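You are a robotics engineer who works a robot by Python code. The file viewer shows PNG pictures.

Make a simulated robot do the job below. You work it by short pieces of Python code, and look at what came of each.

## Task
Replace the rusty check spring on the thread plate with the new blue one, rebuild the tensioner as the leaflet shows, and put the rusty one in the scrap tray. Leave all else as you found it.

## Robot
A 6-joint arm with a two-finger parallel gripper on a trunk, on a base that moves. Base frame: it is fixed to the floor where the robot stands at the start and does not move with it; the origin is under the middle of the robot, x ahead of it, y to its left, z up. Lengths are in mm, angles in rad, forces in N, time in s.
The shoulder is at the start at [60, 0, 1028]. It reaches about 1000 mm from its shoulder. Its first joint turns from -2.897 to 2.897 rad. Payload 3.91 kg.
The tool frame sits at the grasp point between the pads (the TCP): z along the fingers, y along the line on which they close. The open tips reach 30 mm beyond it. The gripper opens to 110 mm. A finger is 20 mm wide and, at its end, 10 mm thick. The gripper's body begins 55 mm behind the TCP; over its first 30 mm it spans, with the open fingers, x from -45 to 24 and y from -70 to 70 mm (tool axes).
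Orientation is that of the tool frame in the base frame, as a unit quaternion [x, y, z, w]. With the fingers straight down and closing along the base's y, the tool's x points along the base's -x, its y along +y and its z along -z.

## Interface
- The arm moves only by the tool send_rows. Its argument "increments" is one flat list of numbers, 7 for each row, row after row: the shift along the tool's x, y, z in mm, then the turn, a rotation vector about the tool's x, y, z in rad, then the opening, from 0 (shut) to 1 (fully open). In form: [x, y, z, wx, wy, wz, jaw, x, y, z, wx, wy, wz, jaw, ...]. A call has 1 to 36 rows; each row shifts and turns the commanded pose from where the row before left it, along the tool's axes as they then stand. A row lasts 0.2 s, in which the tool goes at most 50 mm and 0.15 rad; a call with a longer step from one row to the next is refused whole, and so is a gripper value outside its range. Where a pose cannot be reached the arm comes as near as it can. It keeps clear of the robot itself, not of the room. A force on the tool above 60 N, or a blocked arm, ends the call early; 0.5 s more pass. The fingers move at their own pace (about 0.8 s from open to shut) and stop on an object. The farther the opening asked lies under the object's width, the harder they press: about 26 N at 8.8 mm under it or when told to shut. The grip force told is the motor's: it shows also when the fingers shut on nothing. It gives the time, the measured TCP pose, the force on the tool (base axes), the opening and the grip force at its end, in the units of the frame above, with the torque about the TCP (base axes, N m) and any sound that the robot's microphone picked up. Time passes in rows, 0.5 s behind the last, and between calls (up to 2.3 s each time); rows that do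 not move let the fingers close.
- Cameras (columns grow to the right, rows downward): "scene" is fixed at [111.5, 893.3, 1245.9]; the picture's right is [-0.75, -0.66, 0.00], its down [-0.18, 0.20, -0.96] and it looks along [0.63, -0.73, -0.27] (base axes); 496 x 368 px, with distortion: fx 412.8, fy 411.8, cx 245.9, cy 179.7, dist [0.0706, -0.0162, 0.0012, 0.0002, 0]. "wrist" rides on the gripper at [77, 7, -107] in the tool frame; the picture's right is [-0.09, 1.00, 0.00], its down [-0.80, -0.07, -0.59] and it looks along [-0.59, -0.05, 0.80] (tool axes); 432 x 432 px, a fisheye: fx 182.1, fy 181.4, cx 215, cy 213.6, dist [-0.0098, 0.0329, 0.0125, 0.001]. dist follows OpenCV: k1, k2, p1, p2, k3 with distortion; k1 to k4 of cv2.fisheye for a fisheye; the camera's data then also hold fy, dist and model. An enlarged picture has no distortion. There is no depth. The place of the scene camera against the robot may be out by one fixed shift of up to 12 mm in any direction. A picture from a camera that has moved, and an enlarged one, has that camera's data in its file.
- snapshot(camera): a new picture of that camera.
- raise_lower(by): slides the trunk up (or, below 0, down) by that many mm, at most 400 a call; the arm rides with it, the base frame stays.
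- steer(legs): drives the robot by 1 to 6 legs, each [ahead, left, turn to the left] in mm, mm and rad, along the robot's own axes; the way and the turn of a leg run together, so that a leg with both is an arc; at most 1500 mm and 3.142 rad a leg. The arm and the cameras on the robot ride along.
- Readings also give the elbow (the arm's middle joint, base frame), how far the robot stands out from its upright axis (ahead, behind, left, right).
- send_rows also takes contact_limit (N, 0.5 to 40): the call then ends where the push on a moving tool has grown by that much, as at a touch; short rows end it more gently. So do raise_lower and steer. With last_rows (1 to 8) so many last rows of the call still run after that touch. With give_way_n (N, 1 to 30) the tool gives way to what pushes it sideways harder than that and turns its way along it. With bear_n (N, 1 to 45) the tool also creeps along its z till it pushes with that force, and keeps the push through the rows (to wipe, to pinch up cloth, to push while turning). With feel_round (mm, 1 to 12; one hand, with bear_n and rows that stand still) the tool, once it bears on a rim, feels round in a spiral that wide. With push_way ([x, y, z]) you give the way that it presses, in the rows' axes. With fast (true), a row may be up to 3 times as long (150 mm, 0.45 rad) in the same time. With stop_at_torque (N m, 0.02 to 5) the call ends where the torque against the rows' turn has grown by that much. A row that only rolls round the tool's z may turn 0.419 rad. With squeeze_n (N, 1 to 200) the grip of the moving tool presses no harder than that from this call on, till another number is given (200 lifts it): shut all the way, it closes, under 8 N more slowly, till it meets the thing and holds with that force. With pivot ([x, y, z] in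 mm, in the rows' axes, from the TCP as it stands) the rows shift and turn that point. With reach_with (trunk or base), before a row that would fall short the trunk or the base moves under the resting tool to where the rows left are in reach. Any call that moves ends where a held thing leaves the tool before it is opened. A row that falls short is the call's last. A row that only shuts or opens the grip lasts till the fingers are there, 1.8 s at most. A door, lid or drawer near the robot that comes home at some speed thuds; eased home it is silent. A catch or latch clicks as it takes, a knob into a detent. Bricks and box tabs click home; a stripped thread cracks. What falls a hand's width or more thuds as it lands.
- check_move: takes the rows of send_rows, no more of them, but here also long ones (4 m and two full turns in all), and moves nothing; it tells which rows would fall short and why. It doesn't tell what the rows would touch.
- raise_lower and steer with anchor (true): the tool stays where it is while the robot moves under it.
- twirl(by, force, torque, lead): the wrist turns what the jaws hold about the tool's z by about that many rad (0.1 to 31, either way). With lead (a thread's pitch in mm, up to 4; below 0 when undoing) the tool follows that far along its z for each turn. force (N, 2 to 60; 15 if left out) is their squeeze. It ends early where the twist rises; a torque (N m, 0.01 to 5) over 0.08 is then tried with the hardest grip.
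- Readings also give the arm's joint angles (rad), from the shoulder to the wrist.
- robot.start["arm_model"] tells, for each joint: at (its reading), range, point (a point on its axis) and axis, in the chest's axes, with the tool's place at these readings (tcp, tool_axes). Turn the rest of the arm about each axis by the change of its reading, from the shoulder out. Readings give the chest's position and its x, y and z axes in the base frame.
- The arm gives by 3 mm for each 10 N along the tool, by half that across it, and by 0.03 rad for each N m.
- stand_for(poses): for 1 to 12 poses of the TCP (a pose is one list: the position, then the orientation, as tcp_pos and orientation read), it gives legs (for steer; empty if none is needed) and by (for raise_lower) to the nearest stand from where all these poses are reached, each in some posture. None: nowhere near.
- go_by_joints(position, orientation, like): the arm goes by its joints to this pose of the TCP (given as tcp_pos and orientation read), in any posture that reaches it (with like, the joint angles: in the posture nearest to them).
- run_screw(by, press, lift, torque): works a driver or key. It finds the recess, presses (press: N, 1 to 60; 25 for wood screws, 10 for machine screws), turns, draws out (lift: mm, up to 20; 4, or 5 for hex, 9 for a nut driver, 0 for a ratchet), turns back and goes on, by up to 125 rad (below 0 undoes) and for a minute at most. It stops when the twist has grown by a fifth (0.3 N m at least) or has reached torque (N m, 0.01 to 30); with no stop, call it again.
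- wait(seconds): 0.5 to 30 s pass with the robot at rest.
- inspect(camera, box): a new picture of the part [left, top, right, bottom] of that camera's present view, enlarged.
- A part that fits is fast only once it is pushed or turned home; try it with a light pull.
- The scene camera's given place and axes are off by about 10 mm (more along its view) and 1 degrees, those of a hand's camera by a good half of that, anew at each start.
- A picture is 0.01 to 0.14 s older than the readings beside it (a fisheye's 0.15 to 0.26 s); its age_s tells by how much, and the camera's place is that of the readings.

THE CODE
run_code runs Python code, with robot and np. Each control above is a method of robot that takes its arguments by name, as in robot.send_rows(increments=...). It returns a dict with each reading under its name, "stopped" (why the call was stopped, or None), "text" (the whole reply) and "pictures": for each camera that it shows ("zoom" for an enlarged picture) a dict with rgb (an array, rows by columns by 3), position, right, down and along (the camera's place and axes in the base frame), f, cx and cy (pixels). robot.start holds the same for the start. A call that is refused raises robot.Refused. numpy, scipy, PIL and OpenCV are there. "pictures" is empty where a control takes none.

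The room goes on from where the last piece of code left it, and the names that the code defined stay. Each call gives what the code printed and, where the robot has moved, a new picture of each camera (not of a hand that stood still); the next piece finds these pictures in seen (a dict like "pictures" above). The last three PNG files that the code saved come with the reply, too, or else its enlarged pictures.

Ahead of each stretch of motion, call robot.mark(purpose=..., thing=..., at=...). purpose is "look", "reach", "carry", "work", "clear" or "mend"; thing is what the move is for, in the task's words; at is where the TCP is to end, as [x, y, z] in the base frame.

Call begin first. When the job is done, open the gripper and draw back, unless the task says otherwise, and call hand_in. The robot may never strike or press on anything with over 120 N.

Request:
begin()

```text
The code runs in /workdir/runs/start0.
time_s: 0.0
tcp_pos: [433.2, -248.2, 1128.8]
orientation: [0.0, 1.0, 0.0, -0.001]
contact_force: [0.0, -0.3, -0.5]
torque: [0.01, -0.01, 0.02]
grip_width: 109.9
grasp_force: 0.1
joint angles: [0.442, 0.346, 0.0, 1.412, 0.0, 1.384, -0.442]
elbow: [149.5, -38.8, 1448.6]
trunk travel left (down, up): [-443.0, 97.0]
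robot x, y, heading: [5.5, 2.2, 0.001]
stands out: [509.0, 280.0, 280.0, 319.0]
chest position: [0.5, -1.7, 1027.8]
chest axes: [[1.0, 0.0, -0.0006], [0.0, 1.0, 0.0006], [0.0006, -0.0006, 1.0]]
at 0 s; pictures: scene, wrist
```

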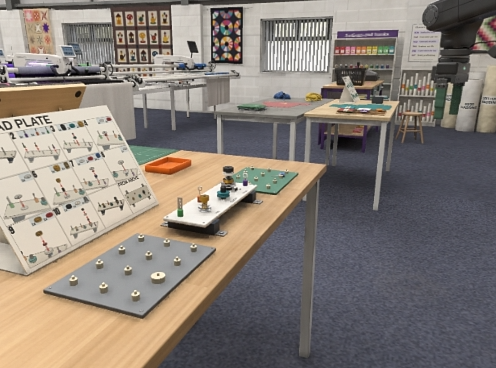

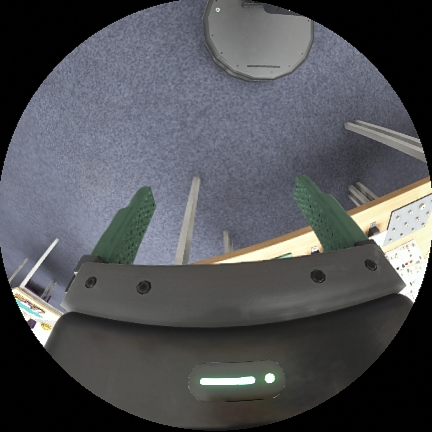

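```python
print(robot.start.keys())
print(robot.start['arm_model'])
from PIL import Image
def sv(p,name): Image.fromarray(p['rgb']).save(name)
r=robot.inspect(camera='scene',box=[0,100,170,280]); p=r['pictures']['zoom']; sv(p,'a.png'); print({k:v for k,v in p.items() if k!='rgb'}, p['rgb'].shape)
r=robot.inspect(camera='scene',box=[155,150,275,240]); p=r['pictures']['zoom']; sv(p,'b.png')
r=robot.inspect(camera='scene',box=[225,150,305,210]); p=r['pictures']['zoom']; sv(p,'c.png')
print(r['text'])
```

```text
dict_keys(['stopped', 'text', 'time_s', 'tcp_pos', 'orientation', 'contact_force', 'torque', 'grip_width', 'grasp_force', 'joint angles', 'elbow', 'trunk travel left (down, up)', 'robot x, y, heading', 'stands out', 'chest position', 'chest axes', 'pictures', 'arm_model'])
{'at': [0.44209, 0.34575, 0.0, 1.4118, 0.0, 1.38405, -0.44192], 'range': [[-2.86234, 2.86234], [-1.46608, 2.05949], [0.0, 0.0], [0.03491, 2.6529], [-2.86234, 2.86234], [-2.00713, 2.00713], [-3.00197, 3.00197]], 'point': [[59.5, 0.5, -179.8], [59.4, 0.6, 0.2], [98.8, -18.0, 121.6], [148.3, -41.3, 421.7], [242.3, -85.8, 351.3], [431.9, -247.6, 306.1], [431.9, -247.7, 236.1]], 'axis': [[0.0006, -0.0006, -1.0], [0.4278, 0.9039, -0.0003], [0.0, 0.0, 0.0], [0.4278, 0.9039, -0.0003], [0.8883, -0.4205, -0.1848], [0.4278, 0.9039, -0.0003], [0.0006, -0.0006, -1.0]], 'slides': [False, False, False, False, False, False, False], 'tcp': [432.0, -247.7, 101.1], 'tool_axes': [[-1.0, 0.0001, -0.0006], [0.0001, 1.0, -0.0006], [0.0006, -0.0006, -1.0]]}
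{'position': array([ 111.5,  893.3, 1245.9]), 'right': array([-0.7527, -0.6584,  0.    ]), 'down': array([-0.1754,  0.2005, -0.9639]), 'along': array([ 0.6346, -0.7255, -0.2664]), 'f': 848.7, 'cx': 515.7, 'cy': 163.6, 'age_s': 0.034} (369, 496, 3)
6.14 times; it has an f, cx and cy of its own
at 0 s; pictures: a.png, b.png, c.png
```

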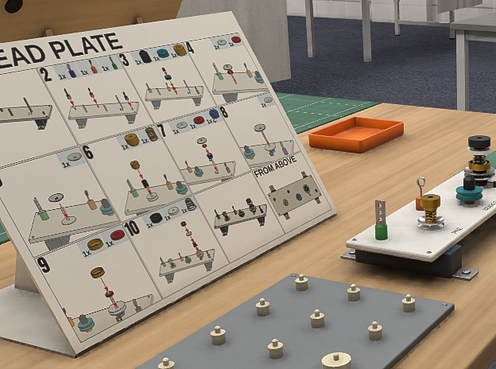

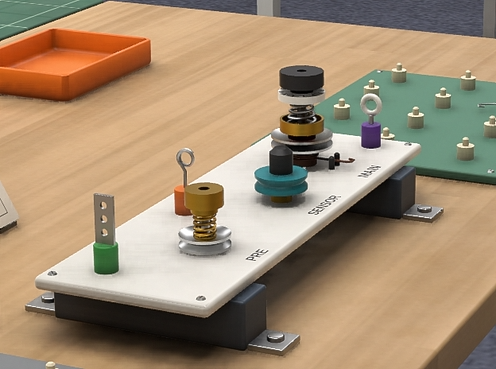

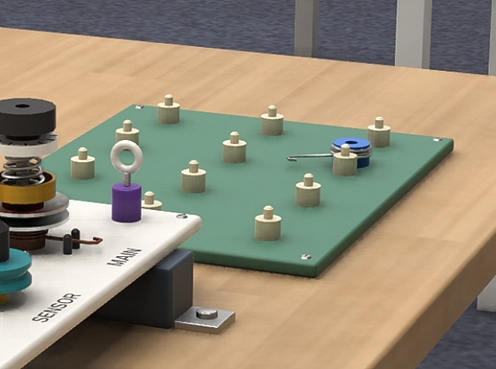

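```python
def zoom(cam,box,name,scale=2):
    r=robot.inspect(camera=cam,box=box); p=r['pictures']['zoom']
    im=Image.fromarray(p['rgb']); im=im.resize((int(im.width*scale),int(im.height*scale)),Image.LANCZOS); im.save(name); return p
z1=zoom('scene',[0,105,80,165],'a.png')
z2=zoom('scene',[50,105,130,165],'b.png')
z3=zoom('scene',[0,150,80,210],'c.png')
```

```text
at 0 s; pictures: a.png, b.png, c.png
```

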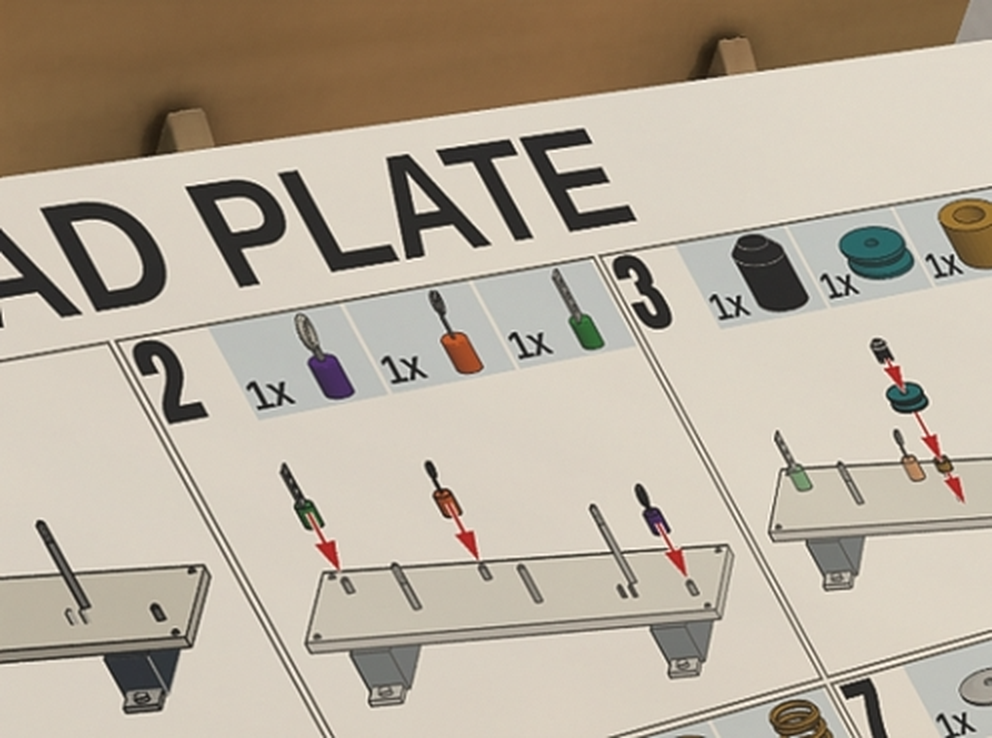

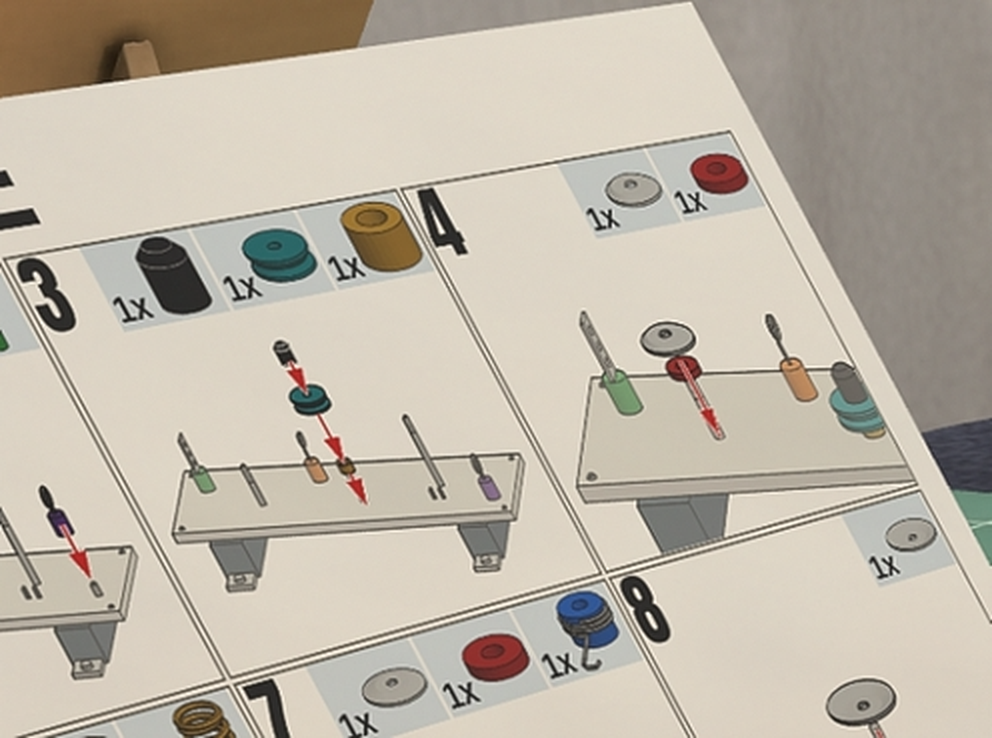

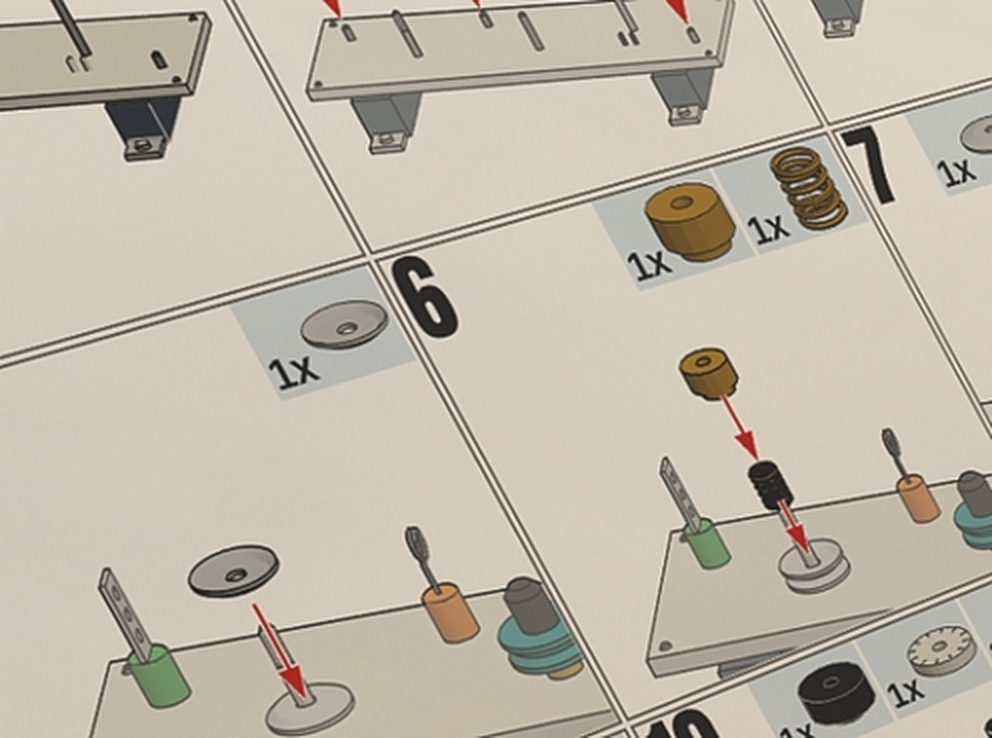

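```python
z4=zoom('scene',[65,140,145,200],'a.png')
z5=zoom('scene',[35,190,115,250],'b.png')
z6=zoom('scene',[200,158,260,203],'c.png')
```

```text
at 0 s; pictures: a.png, b.png, c.png
```

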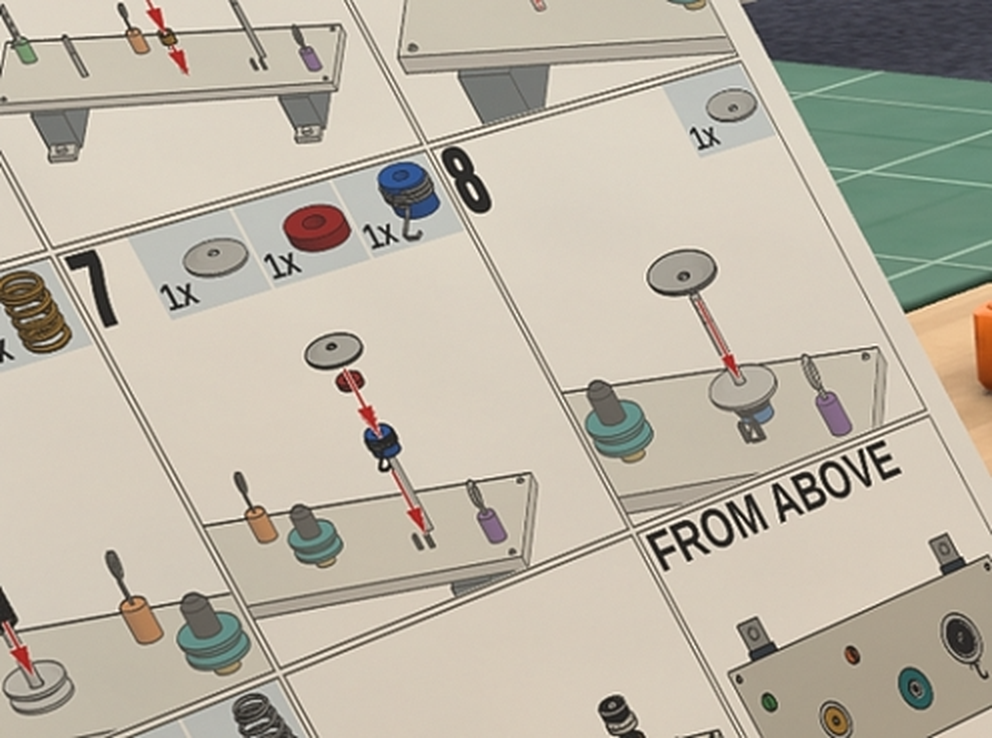

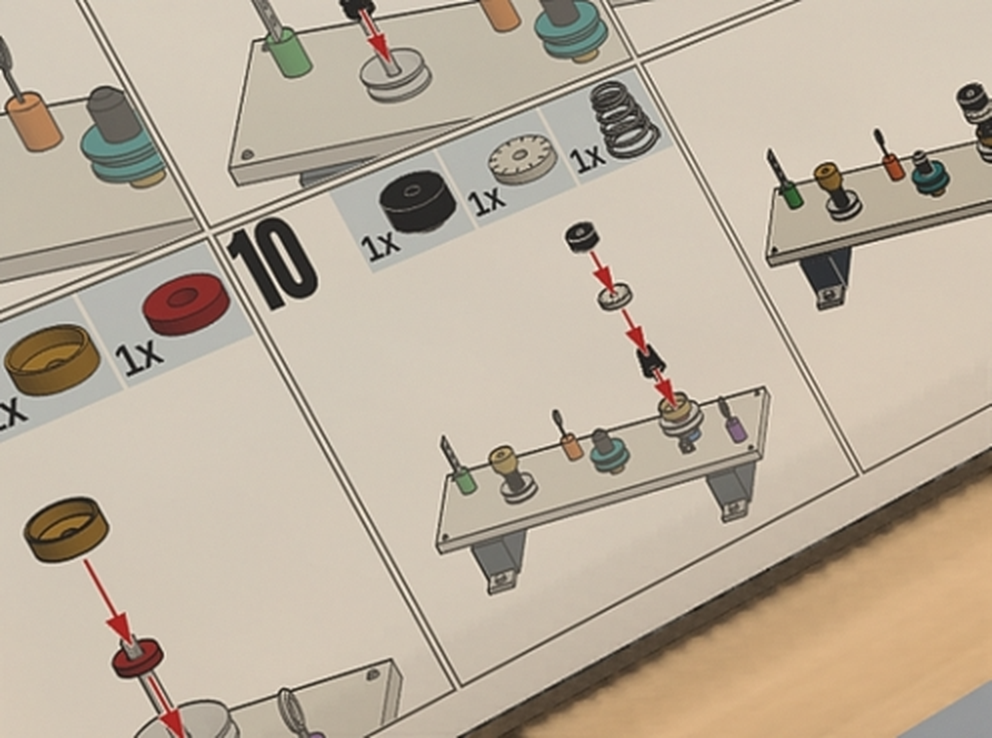

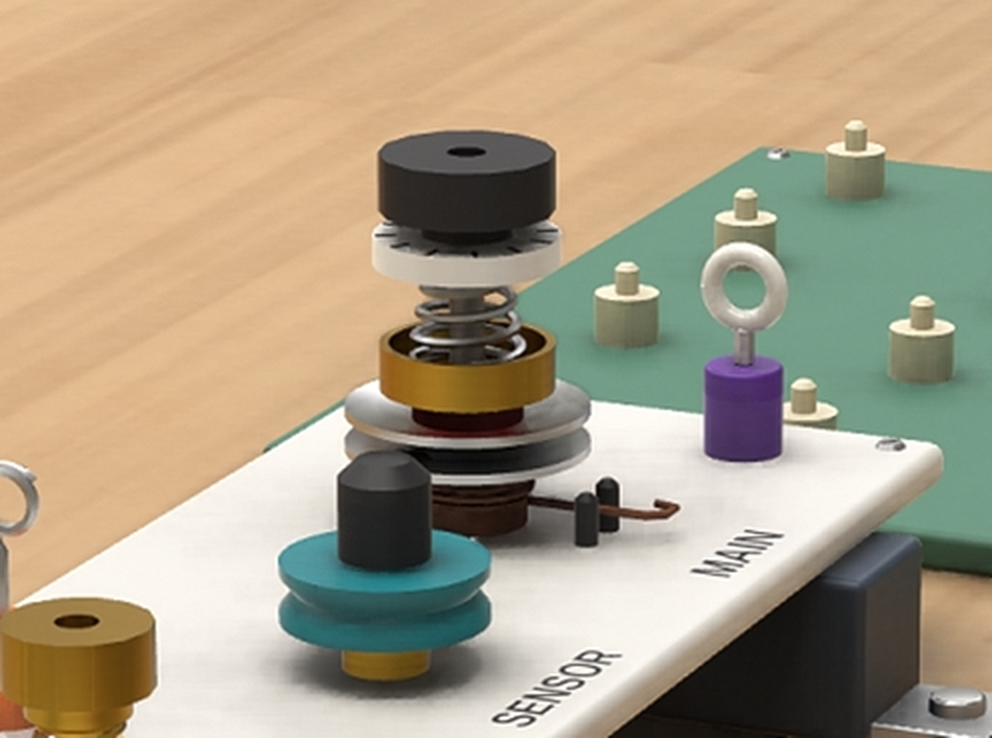

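```python
z7=zoom('scene',[95,170,165,222],'a.png')
z8=zoom('scene',[0,210,80,275],'b.png')
z9=zoom('scene',[40,215,220,325],'c.png')
```

```text
at 0 s; pictures: a.png, b.png, c.png
```

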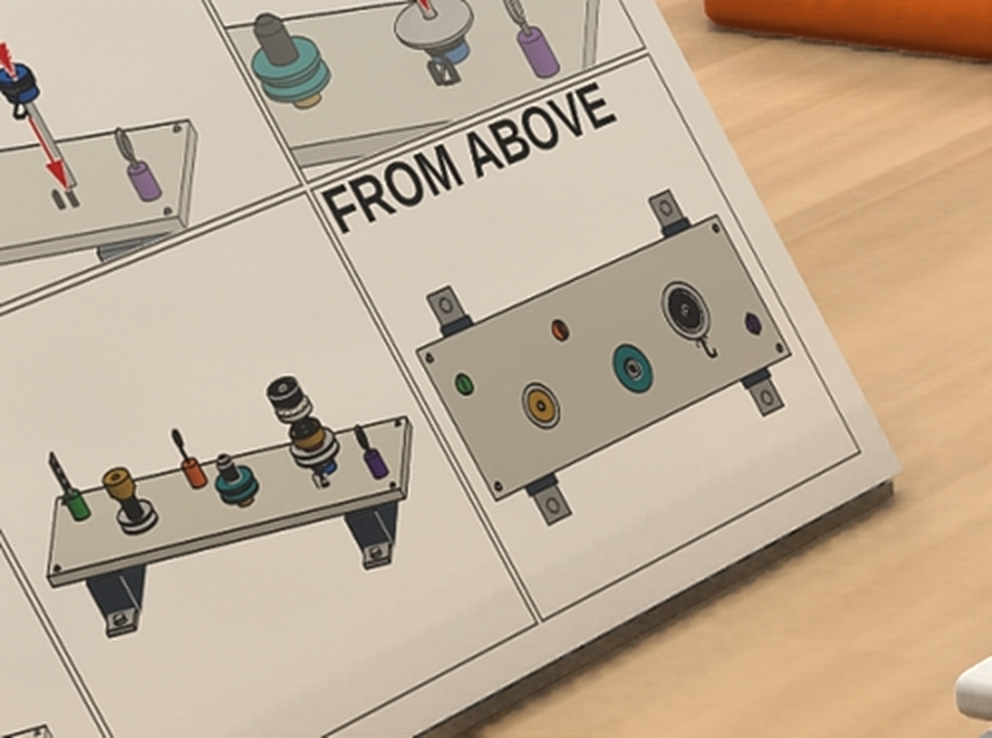

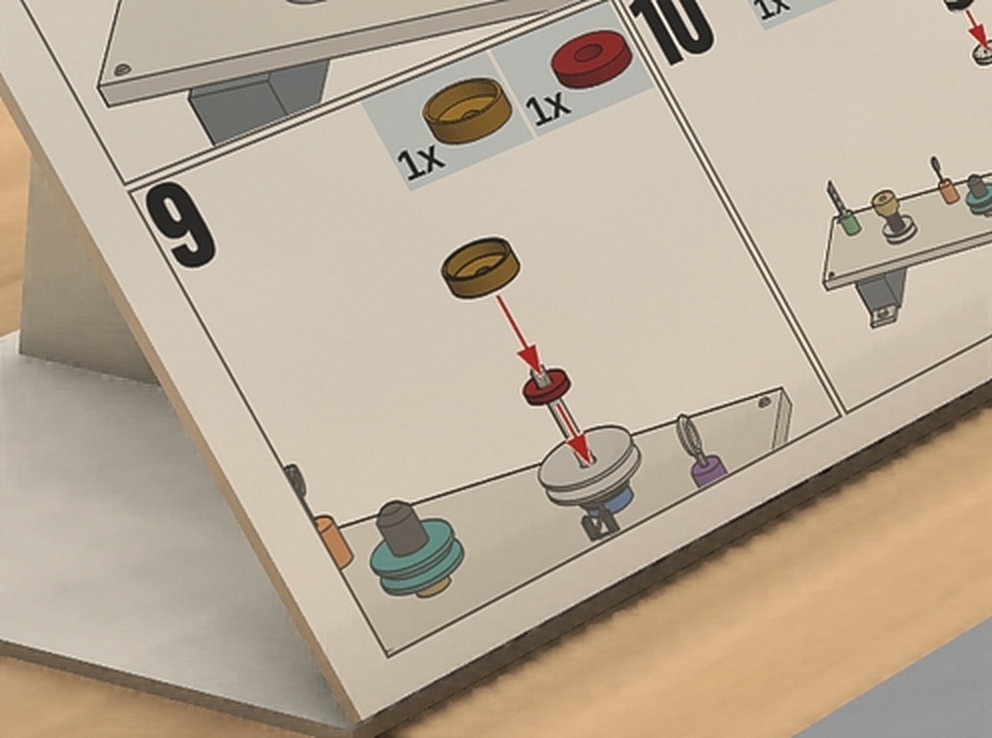

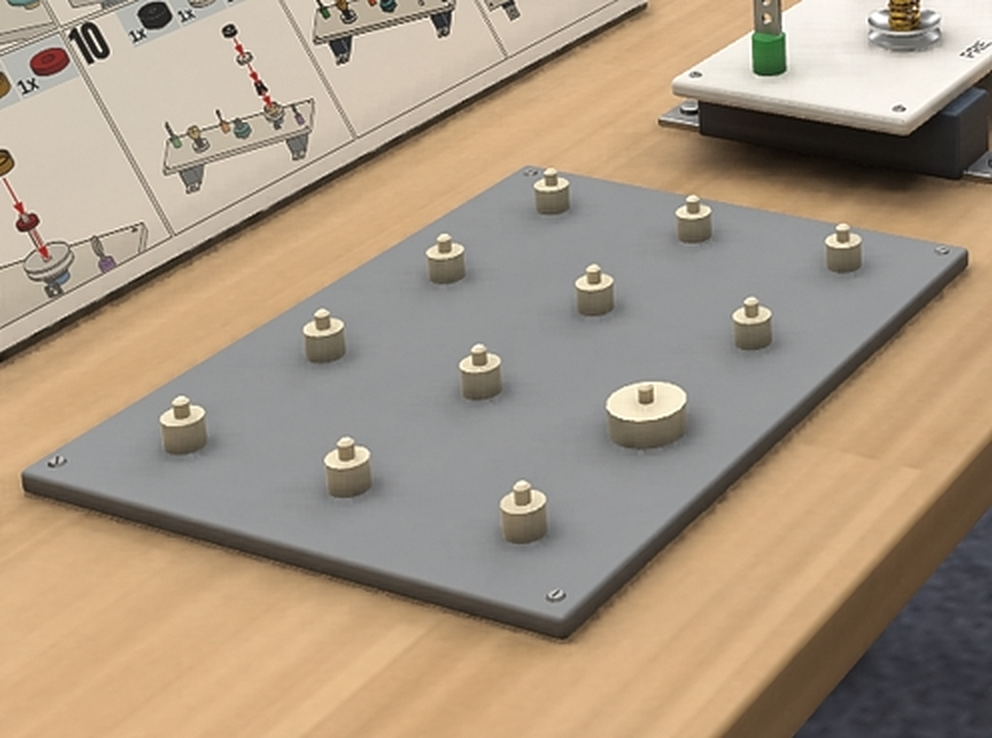

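```python
S=robot.start['pictures']['scene']; W0=robot.start['pictures']['wrist']
print({k:v for k,v in S.items() if k!='rgb'}); print({k:v for k,v in W0.items() if k!='rgb'})
w1=zoom('wrist',[350,175,432,270],'a.png')
print({k:v for k,v in w1.items() if k!='rgb'},w1['rgb'].shape)
w2=zoom('wrist',[190,215,340,275],'b.png')
Image.fromarray(S['rgb']).resize((1488,1104),Image.LANCZOS).save('c.png')
```

```text
{'position': array([ 111.5,  893.3, 1245.9]), 'right': array([-0.7527, -0.6584,  0.    ]), 'down': array([-0.1754,  0.2005, -0.9639]), 'along': array([ 0.6346, -0.7255, -0.2664]), 'f': 412.8, 'cx': 245.9, 'cy': 179.7, 'fy': 411.8, 'dist': array([ 0.0706, -0.0162,  0.0012,  0.0002,  0.    ]), 'model': 'radial', 'age_s': 0.034}
{'position': array([ 354.9, -241.2, 1236. ]), 'right': array([8.710e-02, 9.962e-01, 8.000e-04]), 'down': array([ 0.801 , -0.0706,  0.5945]), 'along': array([ 0.5924, -0.0511, -0.8041]), 'f': 182.1, 'cx': 215.0, 'cy': 213.6, 'fy': 181.4, 'dist': array([-0.0098,  0.0329,  0.0125,  0.001 ]), 'model': 'fisheye', 'age_s': 0.174}
{'position': array([ 354.9, -241.2, 1236. ]), 'right': array([8.710e-02, 9.962e-01, 8.000e-04]), 'down': array([ 0.801 , -0.0706,  0.5945]), 'along': array([ 0.5924, -0.0511, -0.8041]), 'f': 100.7, 'cx': 215.8, 'cy': 215.8, 'age_s': 0.174} (432, 432, 3)
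at 0 s; pictures: a.png, b.png, c.png
```

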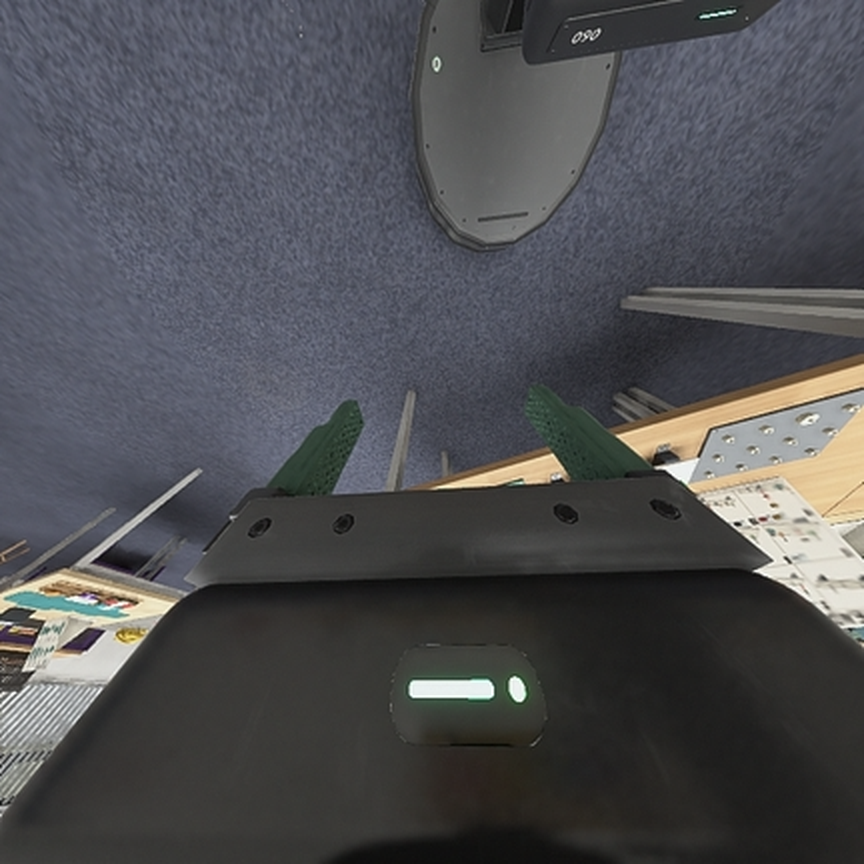

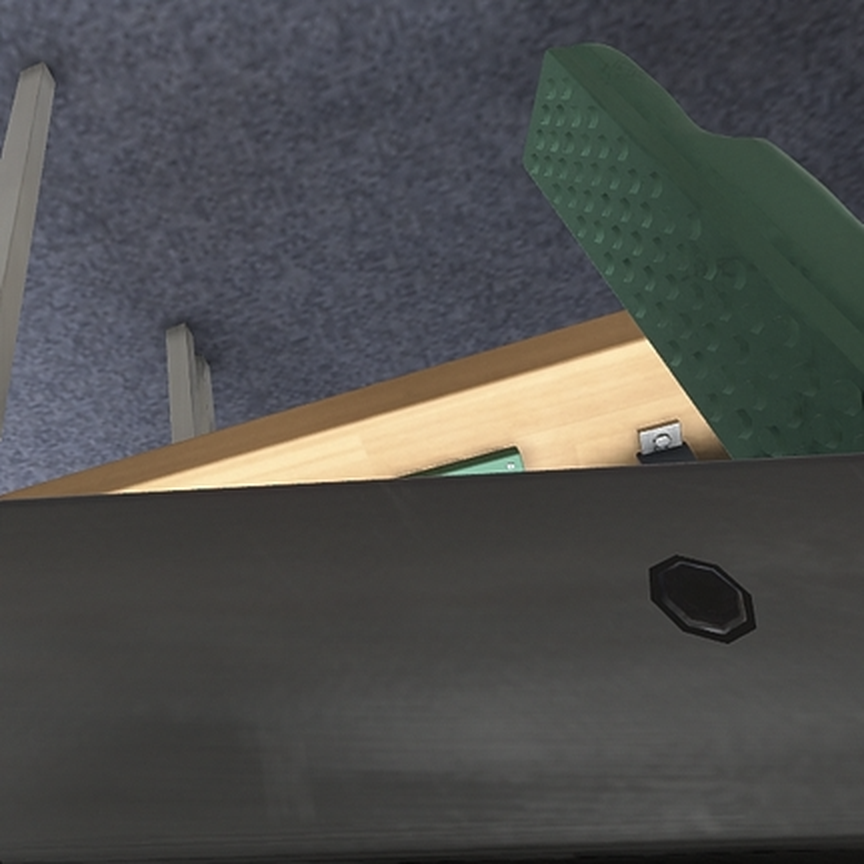

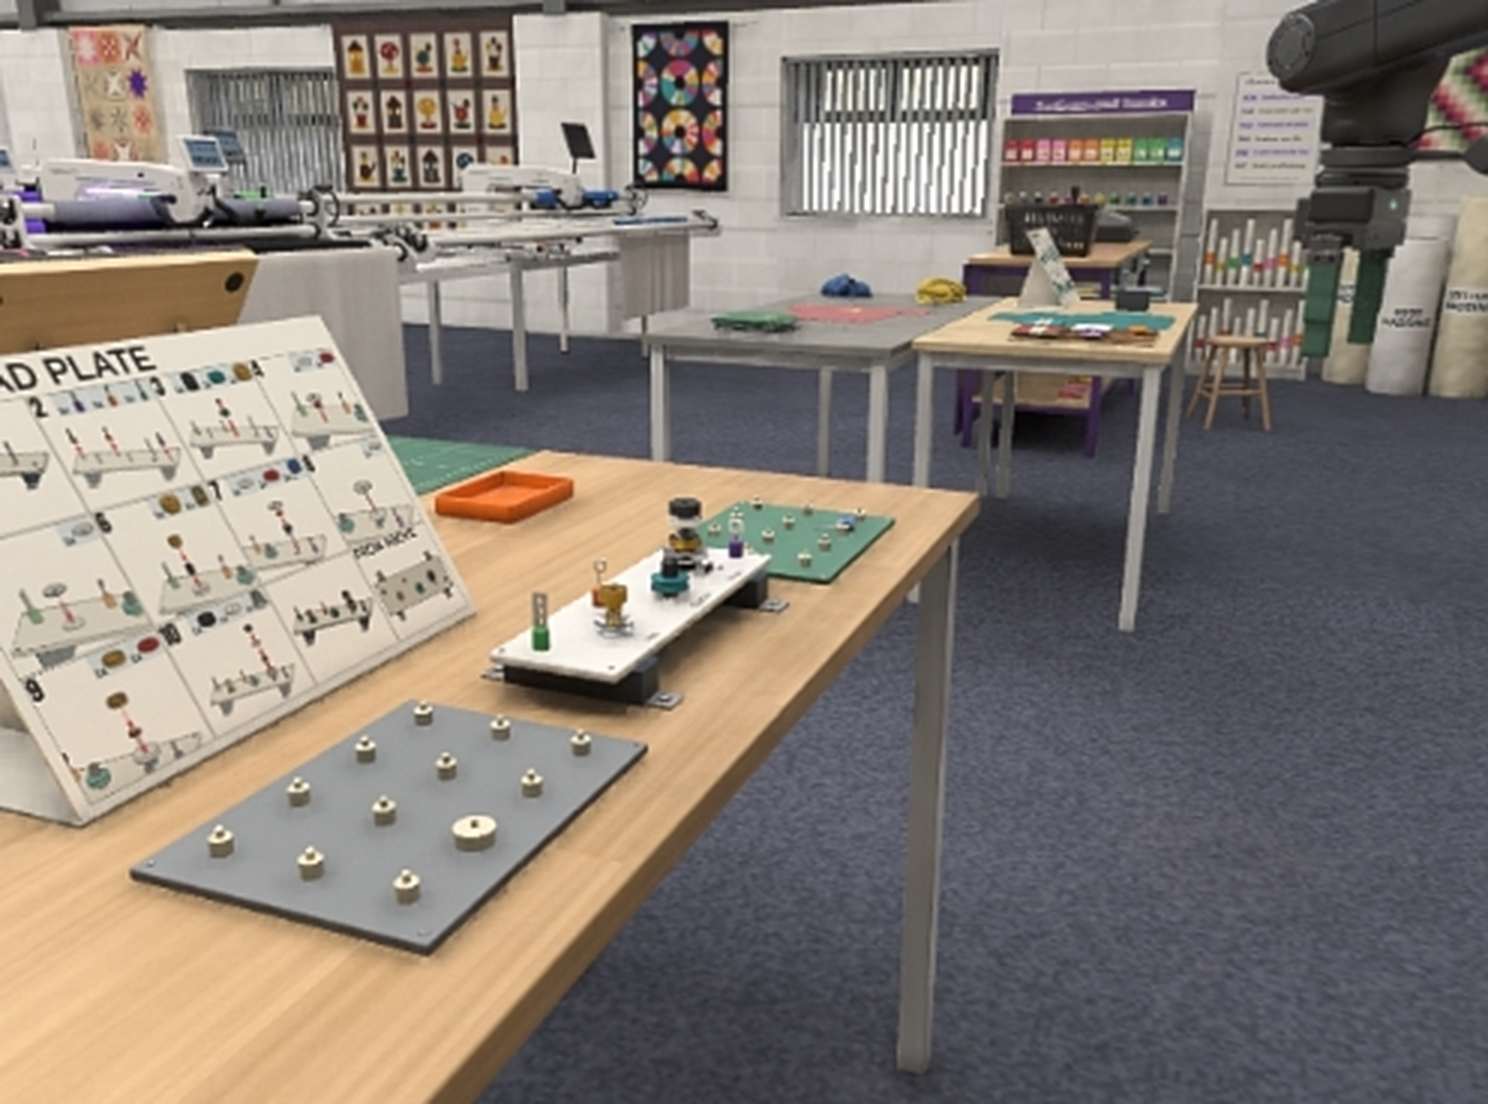

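```python
import cv2
from scipy.spatial.transform import Rotation as Rot
np.set_printoptions(precision=2,suppress=True,linewidth=160)
def ray(p,u,v):
    m=p.get('model')
    if m is None:
        x=(u-p['cx'])/p['f']; y=(v-p['cy'])/p.get('fy',p['f'])
    else:
        K=np.array([[p['f'],0,p['cx']],[0,p['fy'],p['cy']],[0,0,1.]])
        pt=np.array([[[u,v]]],float)
        x,y=(cv2.fisheye.undistortPoints(pt,K,np.array(p['dist'],float)) if m=='fisheye' else cv2.undistortPoints(pt,K,np.array(p['dist'],float)))[0,0]
    d=x*np.array(p['right'])+y*np.array(p['down'])+np.array(p['along'])
    return np.array(p['position'],float),d/np.linalg.norm(d)
def ray2(p,u,v,s=2): return ray(p,(u+.5)/s-.5,(v+.5)/s-.5)
def tri(rays):
    A=np.zeros((3,3));b=np.zeros(3)
    for o,d in rays:
        M=np.eye(3)-np.outer(d,d);A+=M;b+=M@o
    X=np.linalg.solve(A,b)
    return X,[np.linalg.norm(np.cross(X-o,d)) for o,d in rays]
def onz(r,z):
    o,d=r; return o+d*(z-o[2])/d[2]
def proj(p,X):
    X=np.atleast_2d(X)-np.array(p['position'])
    c=np.stack([X@p['right'],X@p['down'],X@p['along']],1)
    m=p.get('model')
    if m is None: return np.stack([p['cx']+p['f']*c[:,0]/c[:,2],p['cy']+p.get('fy',p['f'])*c[:,1]/c[:,2]],1)
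    K=np.array([[p['f'],0,p['cx']],[0,p['fy'],p['cy']],[0,0,1.]])
    if m=='fisheye': return cv2.fisheye.projectPoints(c[None],np.zeros(3),np.zeros(3),K,np.array(p['dist'],float))[0][0]
    return cv2.projectPoints(c,np.zeros(3),np.zeros(3),K,np.array(p['dist'],float))[0][:,0]
zg=zoom('scene',[225,155,305,215],'a.png')
zp=zoom('scene',[155,180,235,240],'b.png')
print({k:v for k,v in w2.items() if k!='rgb'})
print(tri([ray2(z9,646,386),ray2(w1,810,419)]))
print(tri([ray2(z9,941,249),ray2(w1,713,431)]))
```

```text
{'position': array([ 354.9, -241.2, 1236. ]), 'right': array([0.09, 1.  , 0.  ]), 'down': array([ 0.8 , -0.07,  0.59]), 'along': array([ 0.59, -0.05, -0.8 ]), 'f': 434.1, 'cx': 62.4, 'cy': 123.0, 'age_s': 0.174}
(array([646.78, 505.93, 896.48]), [np.float64(6.247351402805441), np.float64(6.247351402805394)])
(array([673.53, 354.23, 882.19]), [np.float64(5.589059140318771), np.float64(5.589059140318683)])
at 0 s; pictures: a.png, b.png
```

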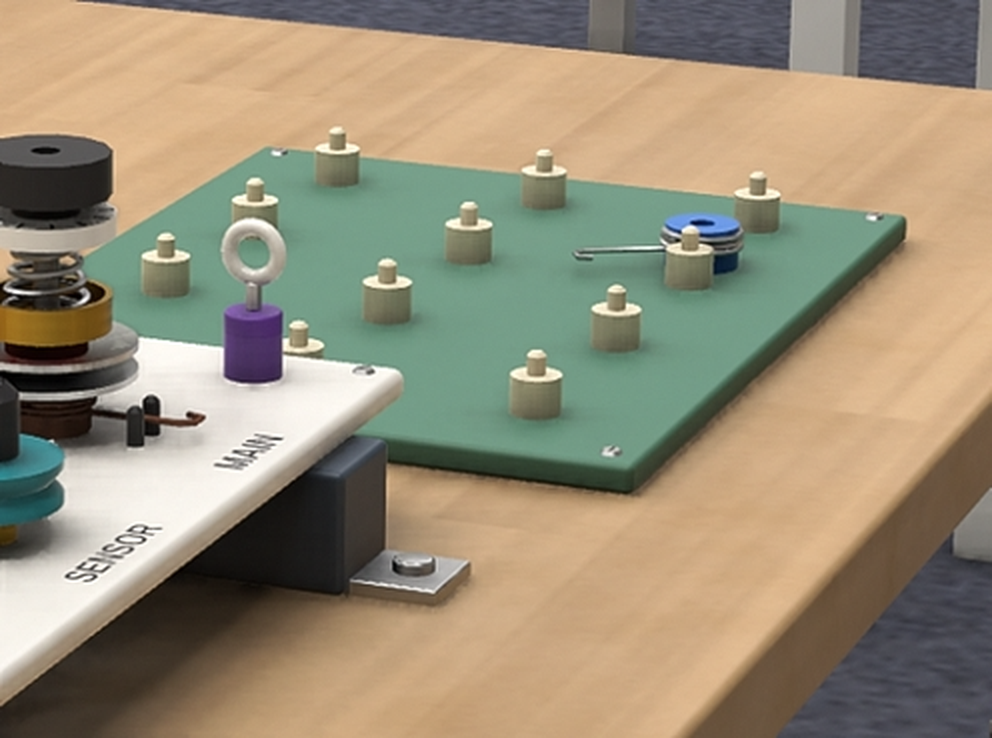

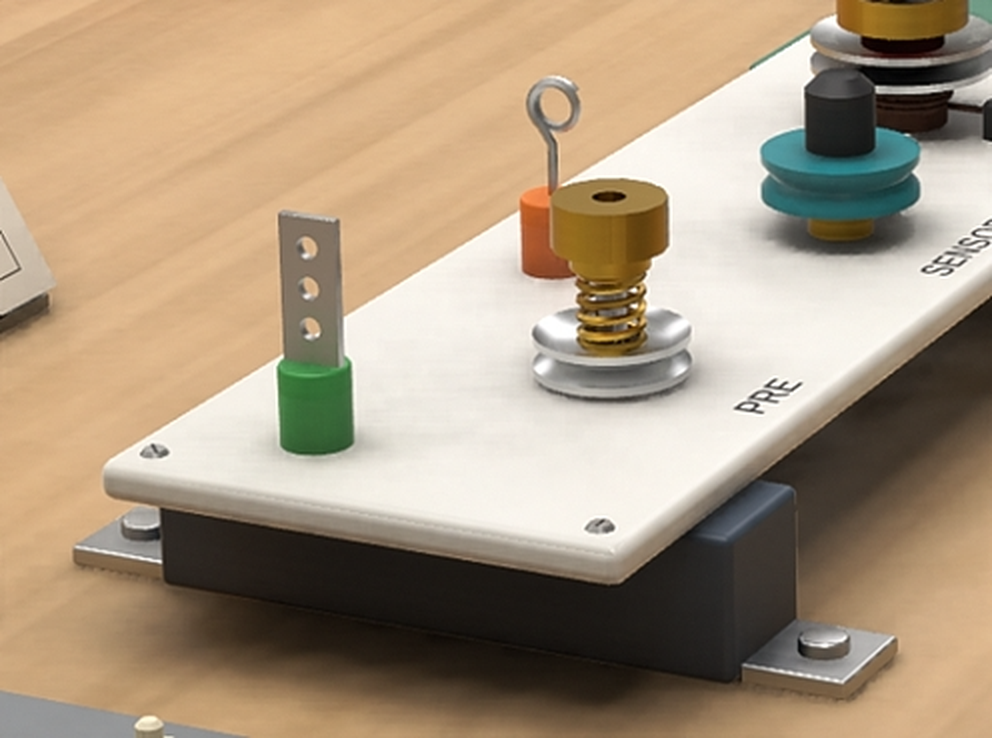

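```python
print('foot',tri([ray2(zg,413,561),ray2(w2,661,439)]))
print('green screw',tri([ray2(zg,611,451),ray2(w2,511,465)]))
print('foot2',tri([ray2(zp,824,637),ray2(w1,663,450)]))
ZT=875
for n,(p,u,v,h) in dict(foot=(zg,413,561,7),foot2=(zp,824,637,7),gs=(zg,611,451,7),gs2=(zg,874,216,7),gs3=(zg,279,151,7),
   p1=(zg,536,411,6),p2=(zg,616,344,6),p3=(zg,689,283,6),p4=(zg,757,226,6),m2=(zg,387,317,6),m3=(zg,469,258,6),m4=(zg,544,203,6),f2=(zg,166,290,6),f4=(zg,337,180,6),blue=(zg,702,264,6),
   plate_s=(zg,363,370,39),plate_s2=(zp,599,526,39),plate_s3=(zp,153,452,39),main=(z6,468,520,38),purple=(z6,743,450,38),sensor=(z6,386,668,38)).items():
    print(n,onz(ray2(p,u,v),ZT+h))
for n,(u,v) in dict(corner=(978,493),edge=(440,1100),far=(545,452),tr1=(505,523),tr2=(573,500),tr3=(436,516),leaf1=(475,617),leaf2=(80,826)).items(): print(n,onz(ray2(S,u,v,3),ZT))
zb=zoom('scene',[262,162,302,192],'a.png')
zm=zoom('scene',[205,163,255,200],'b.png')
zt=zoom('scene',[130,145,200,190],'c.png')
```

```text
foot (array([798.33,  52.4 , 881.11]), [np.float64(5.277786637338503), np.float64(5.277786637338191)])
green screw (array([810.9 , -37.22, 884.06]), [np.float64(4.9767964162417915), np.float64(4.976796416241653)])
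foot2 (array([720.86, 276.11, 881.41]), [np.float64(3.6867623261361557), np.float64(3.686762326136139)])
foot [807.82  45.19 882.  ]
foot2 [726.99 272.62 882.  ]
gs [825.69 -52.37 882.  ]
gs2 [ 908.56 -285.3   882.  ]
gs3 [1089.28 -232.04  882.  ]
p1 [862.62 -69.76 881.  ]
p2 [ 884.84 -131.98  881.  ]
p3 [ 906.92 -193.93  881.  ]
p4 [ 929.44 -256.94  881.  ]
m2 [ 947.11 -112.62  881.  ]
m3 [ 969.17 -174.9   881.  ]
m4 [ 991.86 -237.77  881.  ]
f2 [1010.16  -93.94  881.  ]
f4 [1055.2  -219.08  881.  ]
blue [ 916.24 -212.57  881.  ]
plate_s [846.11  17.66 914.  ]
plate_s2 [738.85 317.1  914.  ]
plate_s3 [828.57 345.85 914.  ]
main [872.64  97.62 913.  ]
purple [865.51  34.79 913.  ]
sensor [826.57 164.98 913.  ]
corner [ 912.75 -495.34  875.  ]
edge [503.56 637.12 875.  ]
far [1545.58 -301.41  875.  ]
tr1 [1252.92    7.53  875.  ]
tr2 [1280.2  -122.59  875.  ]
tr3 [1341.74   40.79  875.  ]
leaf1 [1002.49  241.25  875.  ]
leaf2 [867.15 635.09 875.  ]
at 0 s; pictures: a.png, b.png, c.png
```

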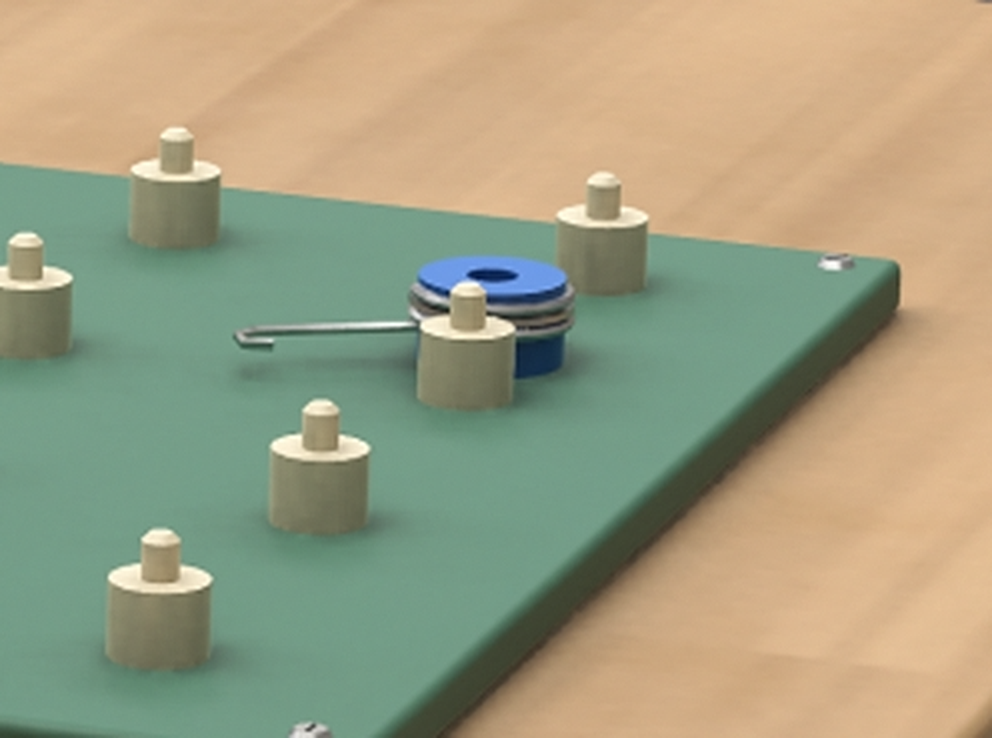

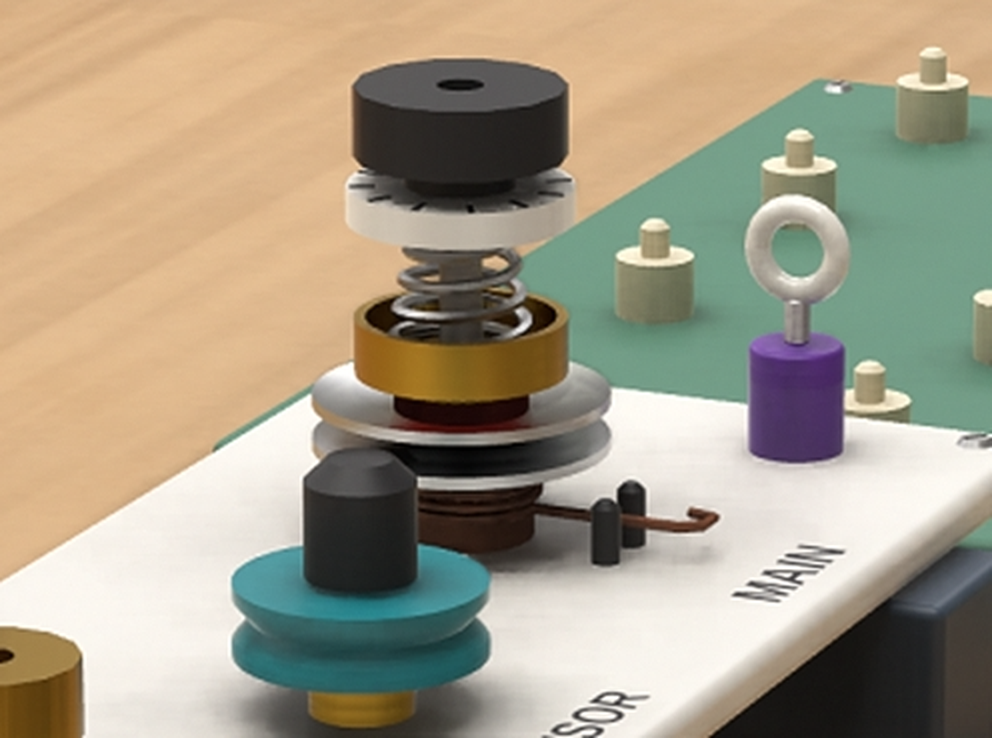

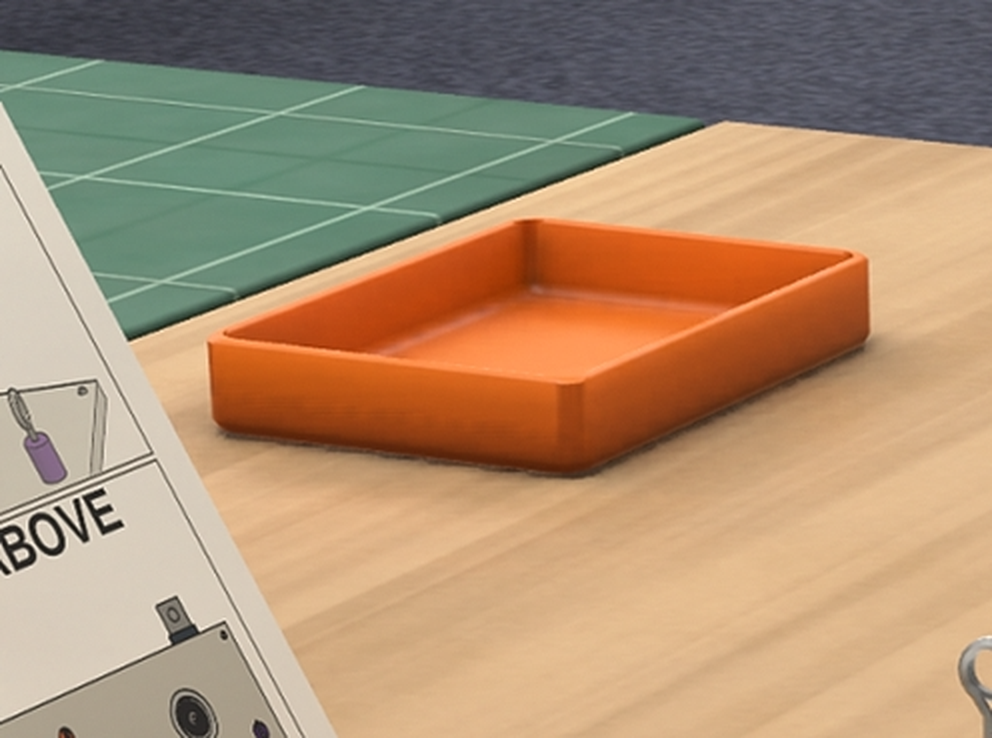

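```python
TH=0.345
N=np.array([np.cos(TH),np.sin(TH),0]); T=np.array([-np.sin(TH),np.cos(TH),0]); Z=np.array([0,0,1.])
def B(n,t,z): return n*N+t*T+z*Z
def NT(X): X=np.array(X); return np.array([X@N,X@T,X[2]])
R0=Rot.from_quat([0,1,0,0])
def ori(yaw): return Rot.from_rotvec([0,0,TH+yaw])*R0
for n,(u,v) in dict(leg=(622,302),leg2=(413,393),leg3=(615,398)).items(): print(n,NT(onz(ray2(w1,u,v),0)))
for z in (600,700,800,850): print(z,onz(ray2(w1,530,62),z),onz(ray2(w1,745,30),z))
print('basefront',[onz(ray2(w1,500,245),z) for z in (100,200,300)])
print('tray',[NT(onz(ray2(zt,u,v),ZT+22)) for u,v in [(207,340),(570,385),(870,255),(528,218)]])
print('edge',NT([912.75,-495,0]),NT([503.56,637.12,0]))
poses=[list(B(*p))+list(ori(0).as_quat()) for p in [(845,-190,945),(845,-190,1040),(780,256,925),(785,-355,925),(785,-505,915),(1200,-470,915)]]
print(robot.stand_for(poses=poses)['text'])
```

```text
leg [735.06 512.46   0.  ]
leg2 [ 734.64 -708.65    0.  ]
leg3 [1342.12  518.86    0.  ]
600 [ 74.09 -52.4  600.  ] [ 76.34 282.22 600.  ]
700 [118.24 -82.09 700.  ] [120.14 199.92 700.  ]
800 [ 162.4  -111.77  800.  ] [163.94 117.62 800.  ]
850 [ 184.47 -126.61  850.  ] [185.84  76.47 850.  ]
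basefront [array([252.4 ,  52.28, 100.  ]), array([261.42,  26.45, 200.  ]), array([270.45,   0.61, 300.  ])]
tray [array([1279.13, -419.64,  897.  ]), array([1168.16, -412.1 ,  897.  ]), array([1169.97, -568.23,  897.  ]), array([1281.06, -575.04,  897.  ])]
edge [ 691.56 -774.52    0.  ] [689.36 429.28   0.  ]
legs: [[600.0, 0.0, 0.0]]
by: -100.0
at 0 s; pictures: scene, wrist
```

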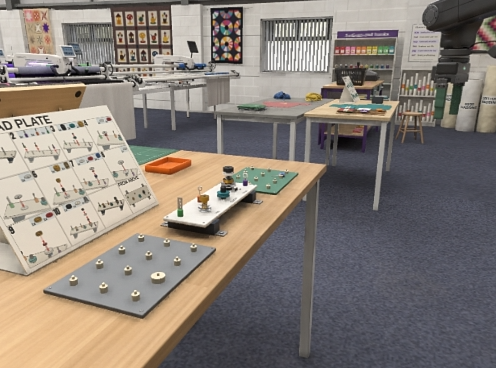

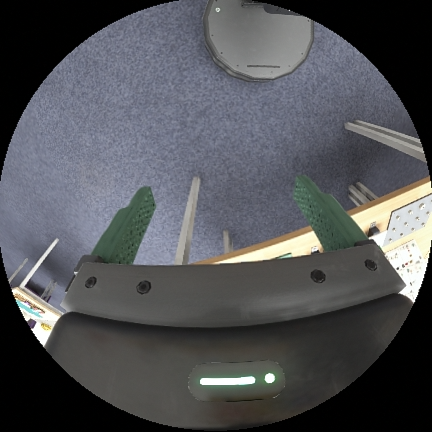

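```python
tgt=B(440,-300,0)[:2]-np.array([5.5,2.2]); th=TH-0.001
V=np.array([[np.sin(th),-(1-np.cos(th))],[1-np.cos(th),np.sin(th)]])/th
al=np.linalg.solve(V,tgt); print(al)
robot.mark(purpose='reach',thing='thread plate',at=[float(x) for x in B(440+428,-300-250,1129)])
r=robot.steer(legs=[[float(al[0]),float(al[1]),th]]); print(r['text']); last=r
print(NT(r['tcp_pos']),NT(list(r['robot x, y, heading'][:2])+[0]))
```

```text
[ 481.65 -222.1 ]
time_s: 3.3
tcp_pos: [998.3, -225.4, 1127.4]
orientation: [-0.171, 0.985, 0.001, -0.001]
contact_force: [-0.3, 0.6, 0.1]
torque: [0.03, 0.0, 0.0]
grip_width: 109.9
grasp_force: 0.0
joint angles: [0.442, 0.346, 0.0, 1.41, 0.0, 1.386, -0.442]
elbow: [662.2, -126.0, 1448.6]
trunk travel left (down, up): [-443.0, 97.0]
robot x, y, heading: [504.1, -133.9, 0.346]
stands out: [509.0, 280.0, 280.0, 319.0]
chest position: [506.7, -136.3, 1028.6]
chest axes: [[0.9414, 0.3372, -0.0007], [-0.3372, 0.9414, 0.0007], [0.0009, -0.0004, 1.0]]
[ 863.25 -549.74 1127.4 ] [ 429.11 -296.49    0.  ]
at 3 s; pictures: scene, wrist
```

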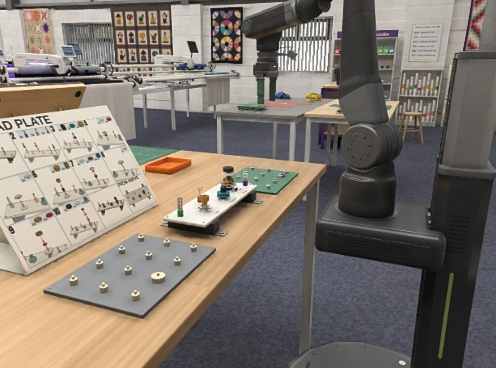

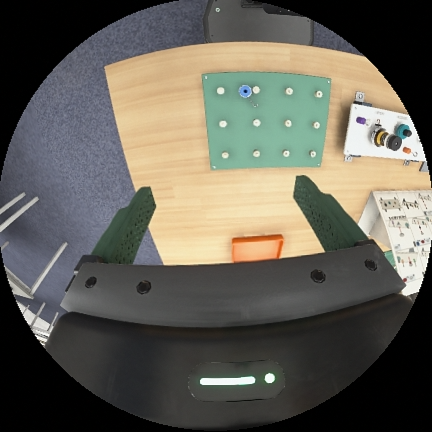

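```python
WA=seen['wrist']; print({k:v for k,v in WA.items() if k!='rgb'})
poseA=(np.array(r['tcp_pos']),np.array(r['orientation']))
a1=zoom('wrist',[200,65,335,175],'a.png')
a2=zoom('wrist',[228,76,270,114],'b.png')
a3=zoom('wrist',[350,105,410,160],'c.png')
for p in (a1,a2,a3): print({k:v for k,v in p.items() if k in('f','cx','cy')})
```

```text
{'position': array([ 923.5, -245. , 1234.6]), 'right': array([-0.25,  0.97,  0.  ]), 'down': array([0.78, 0.2 , 0.59]), 'along': array([ 0.57,  0.15, -0.81]), 'f': 182.1, 'cx': 215.0, 'cy': 213.6, 'fy': 181.4, 'dist': array([-0.01,  0.03,  0.01,  0.  ]), 'model': 'fisheye', 'age_s': 0.19}
{'f': 389.9, 'cx': 41.1, 'cy': 501.0}
{'f': 1204.9, 'cx': -65.2, 'cy': 1169.9}
{'f': 244.0, 'cx': -91.4, 'cy': 523.1}
at 3 s; pictures: a.png, b.png, c.png
```

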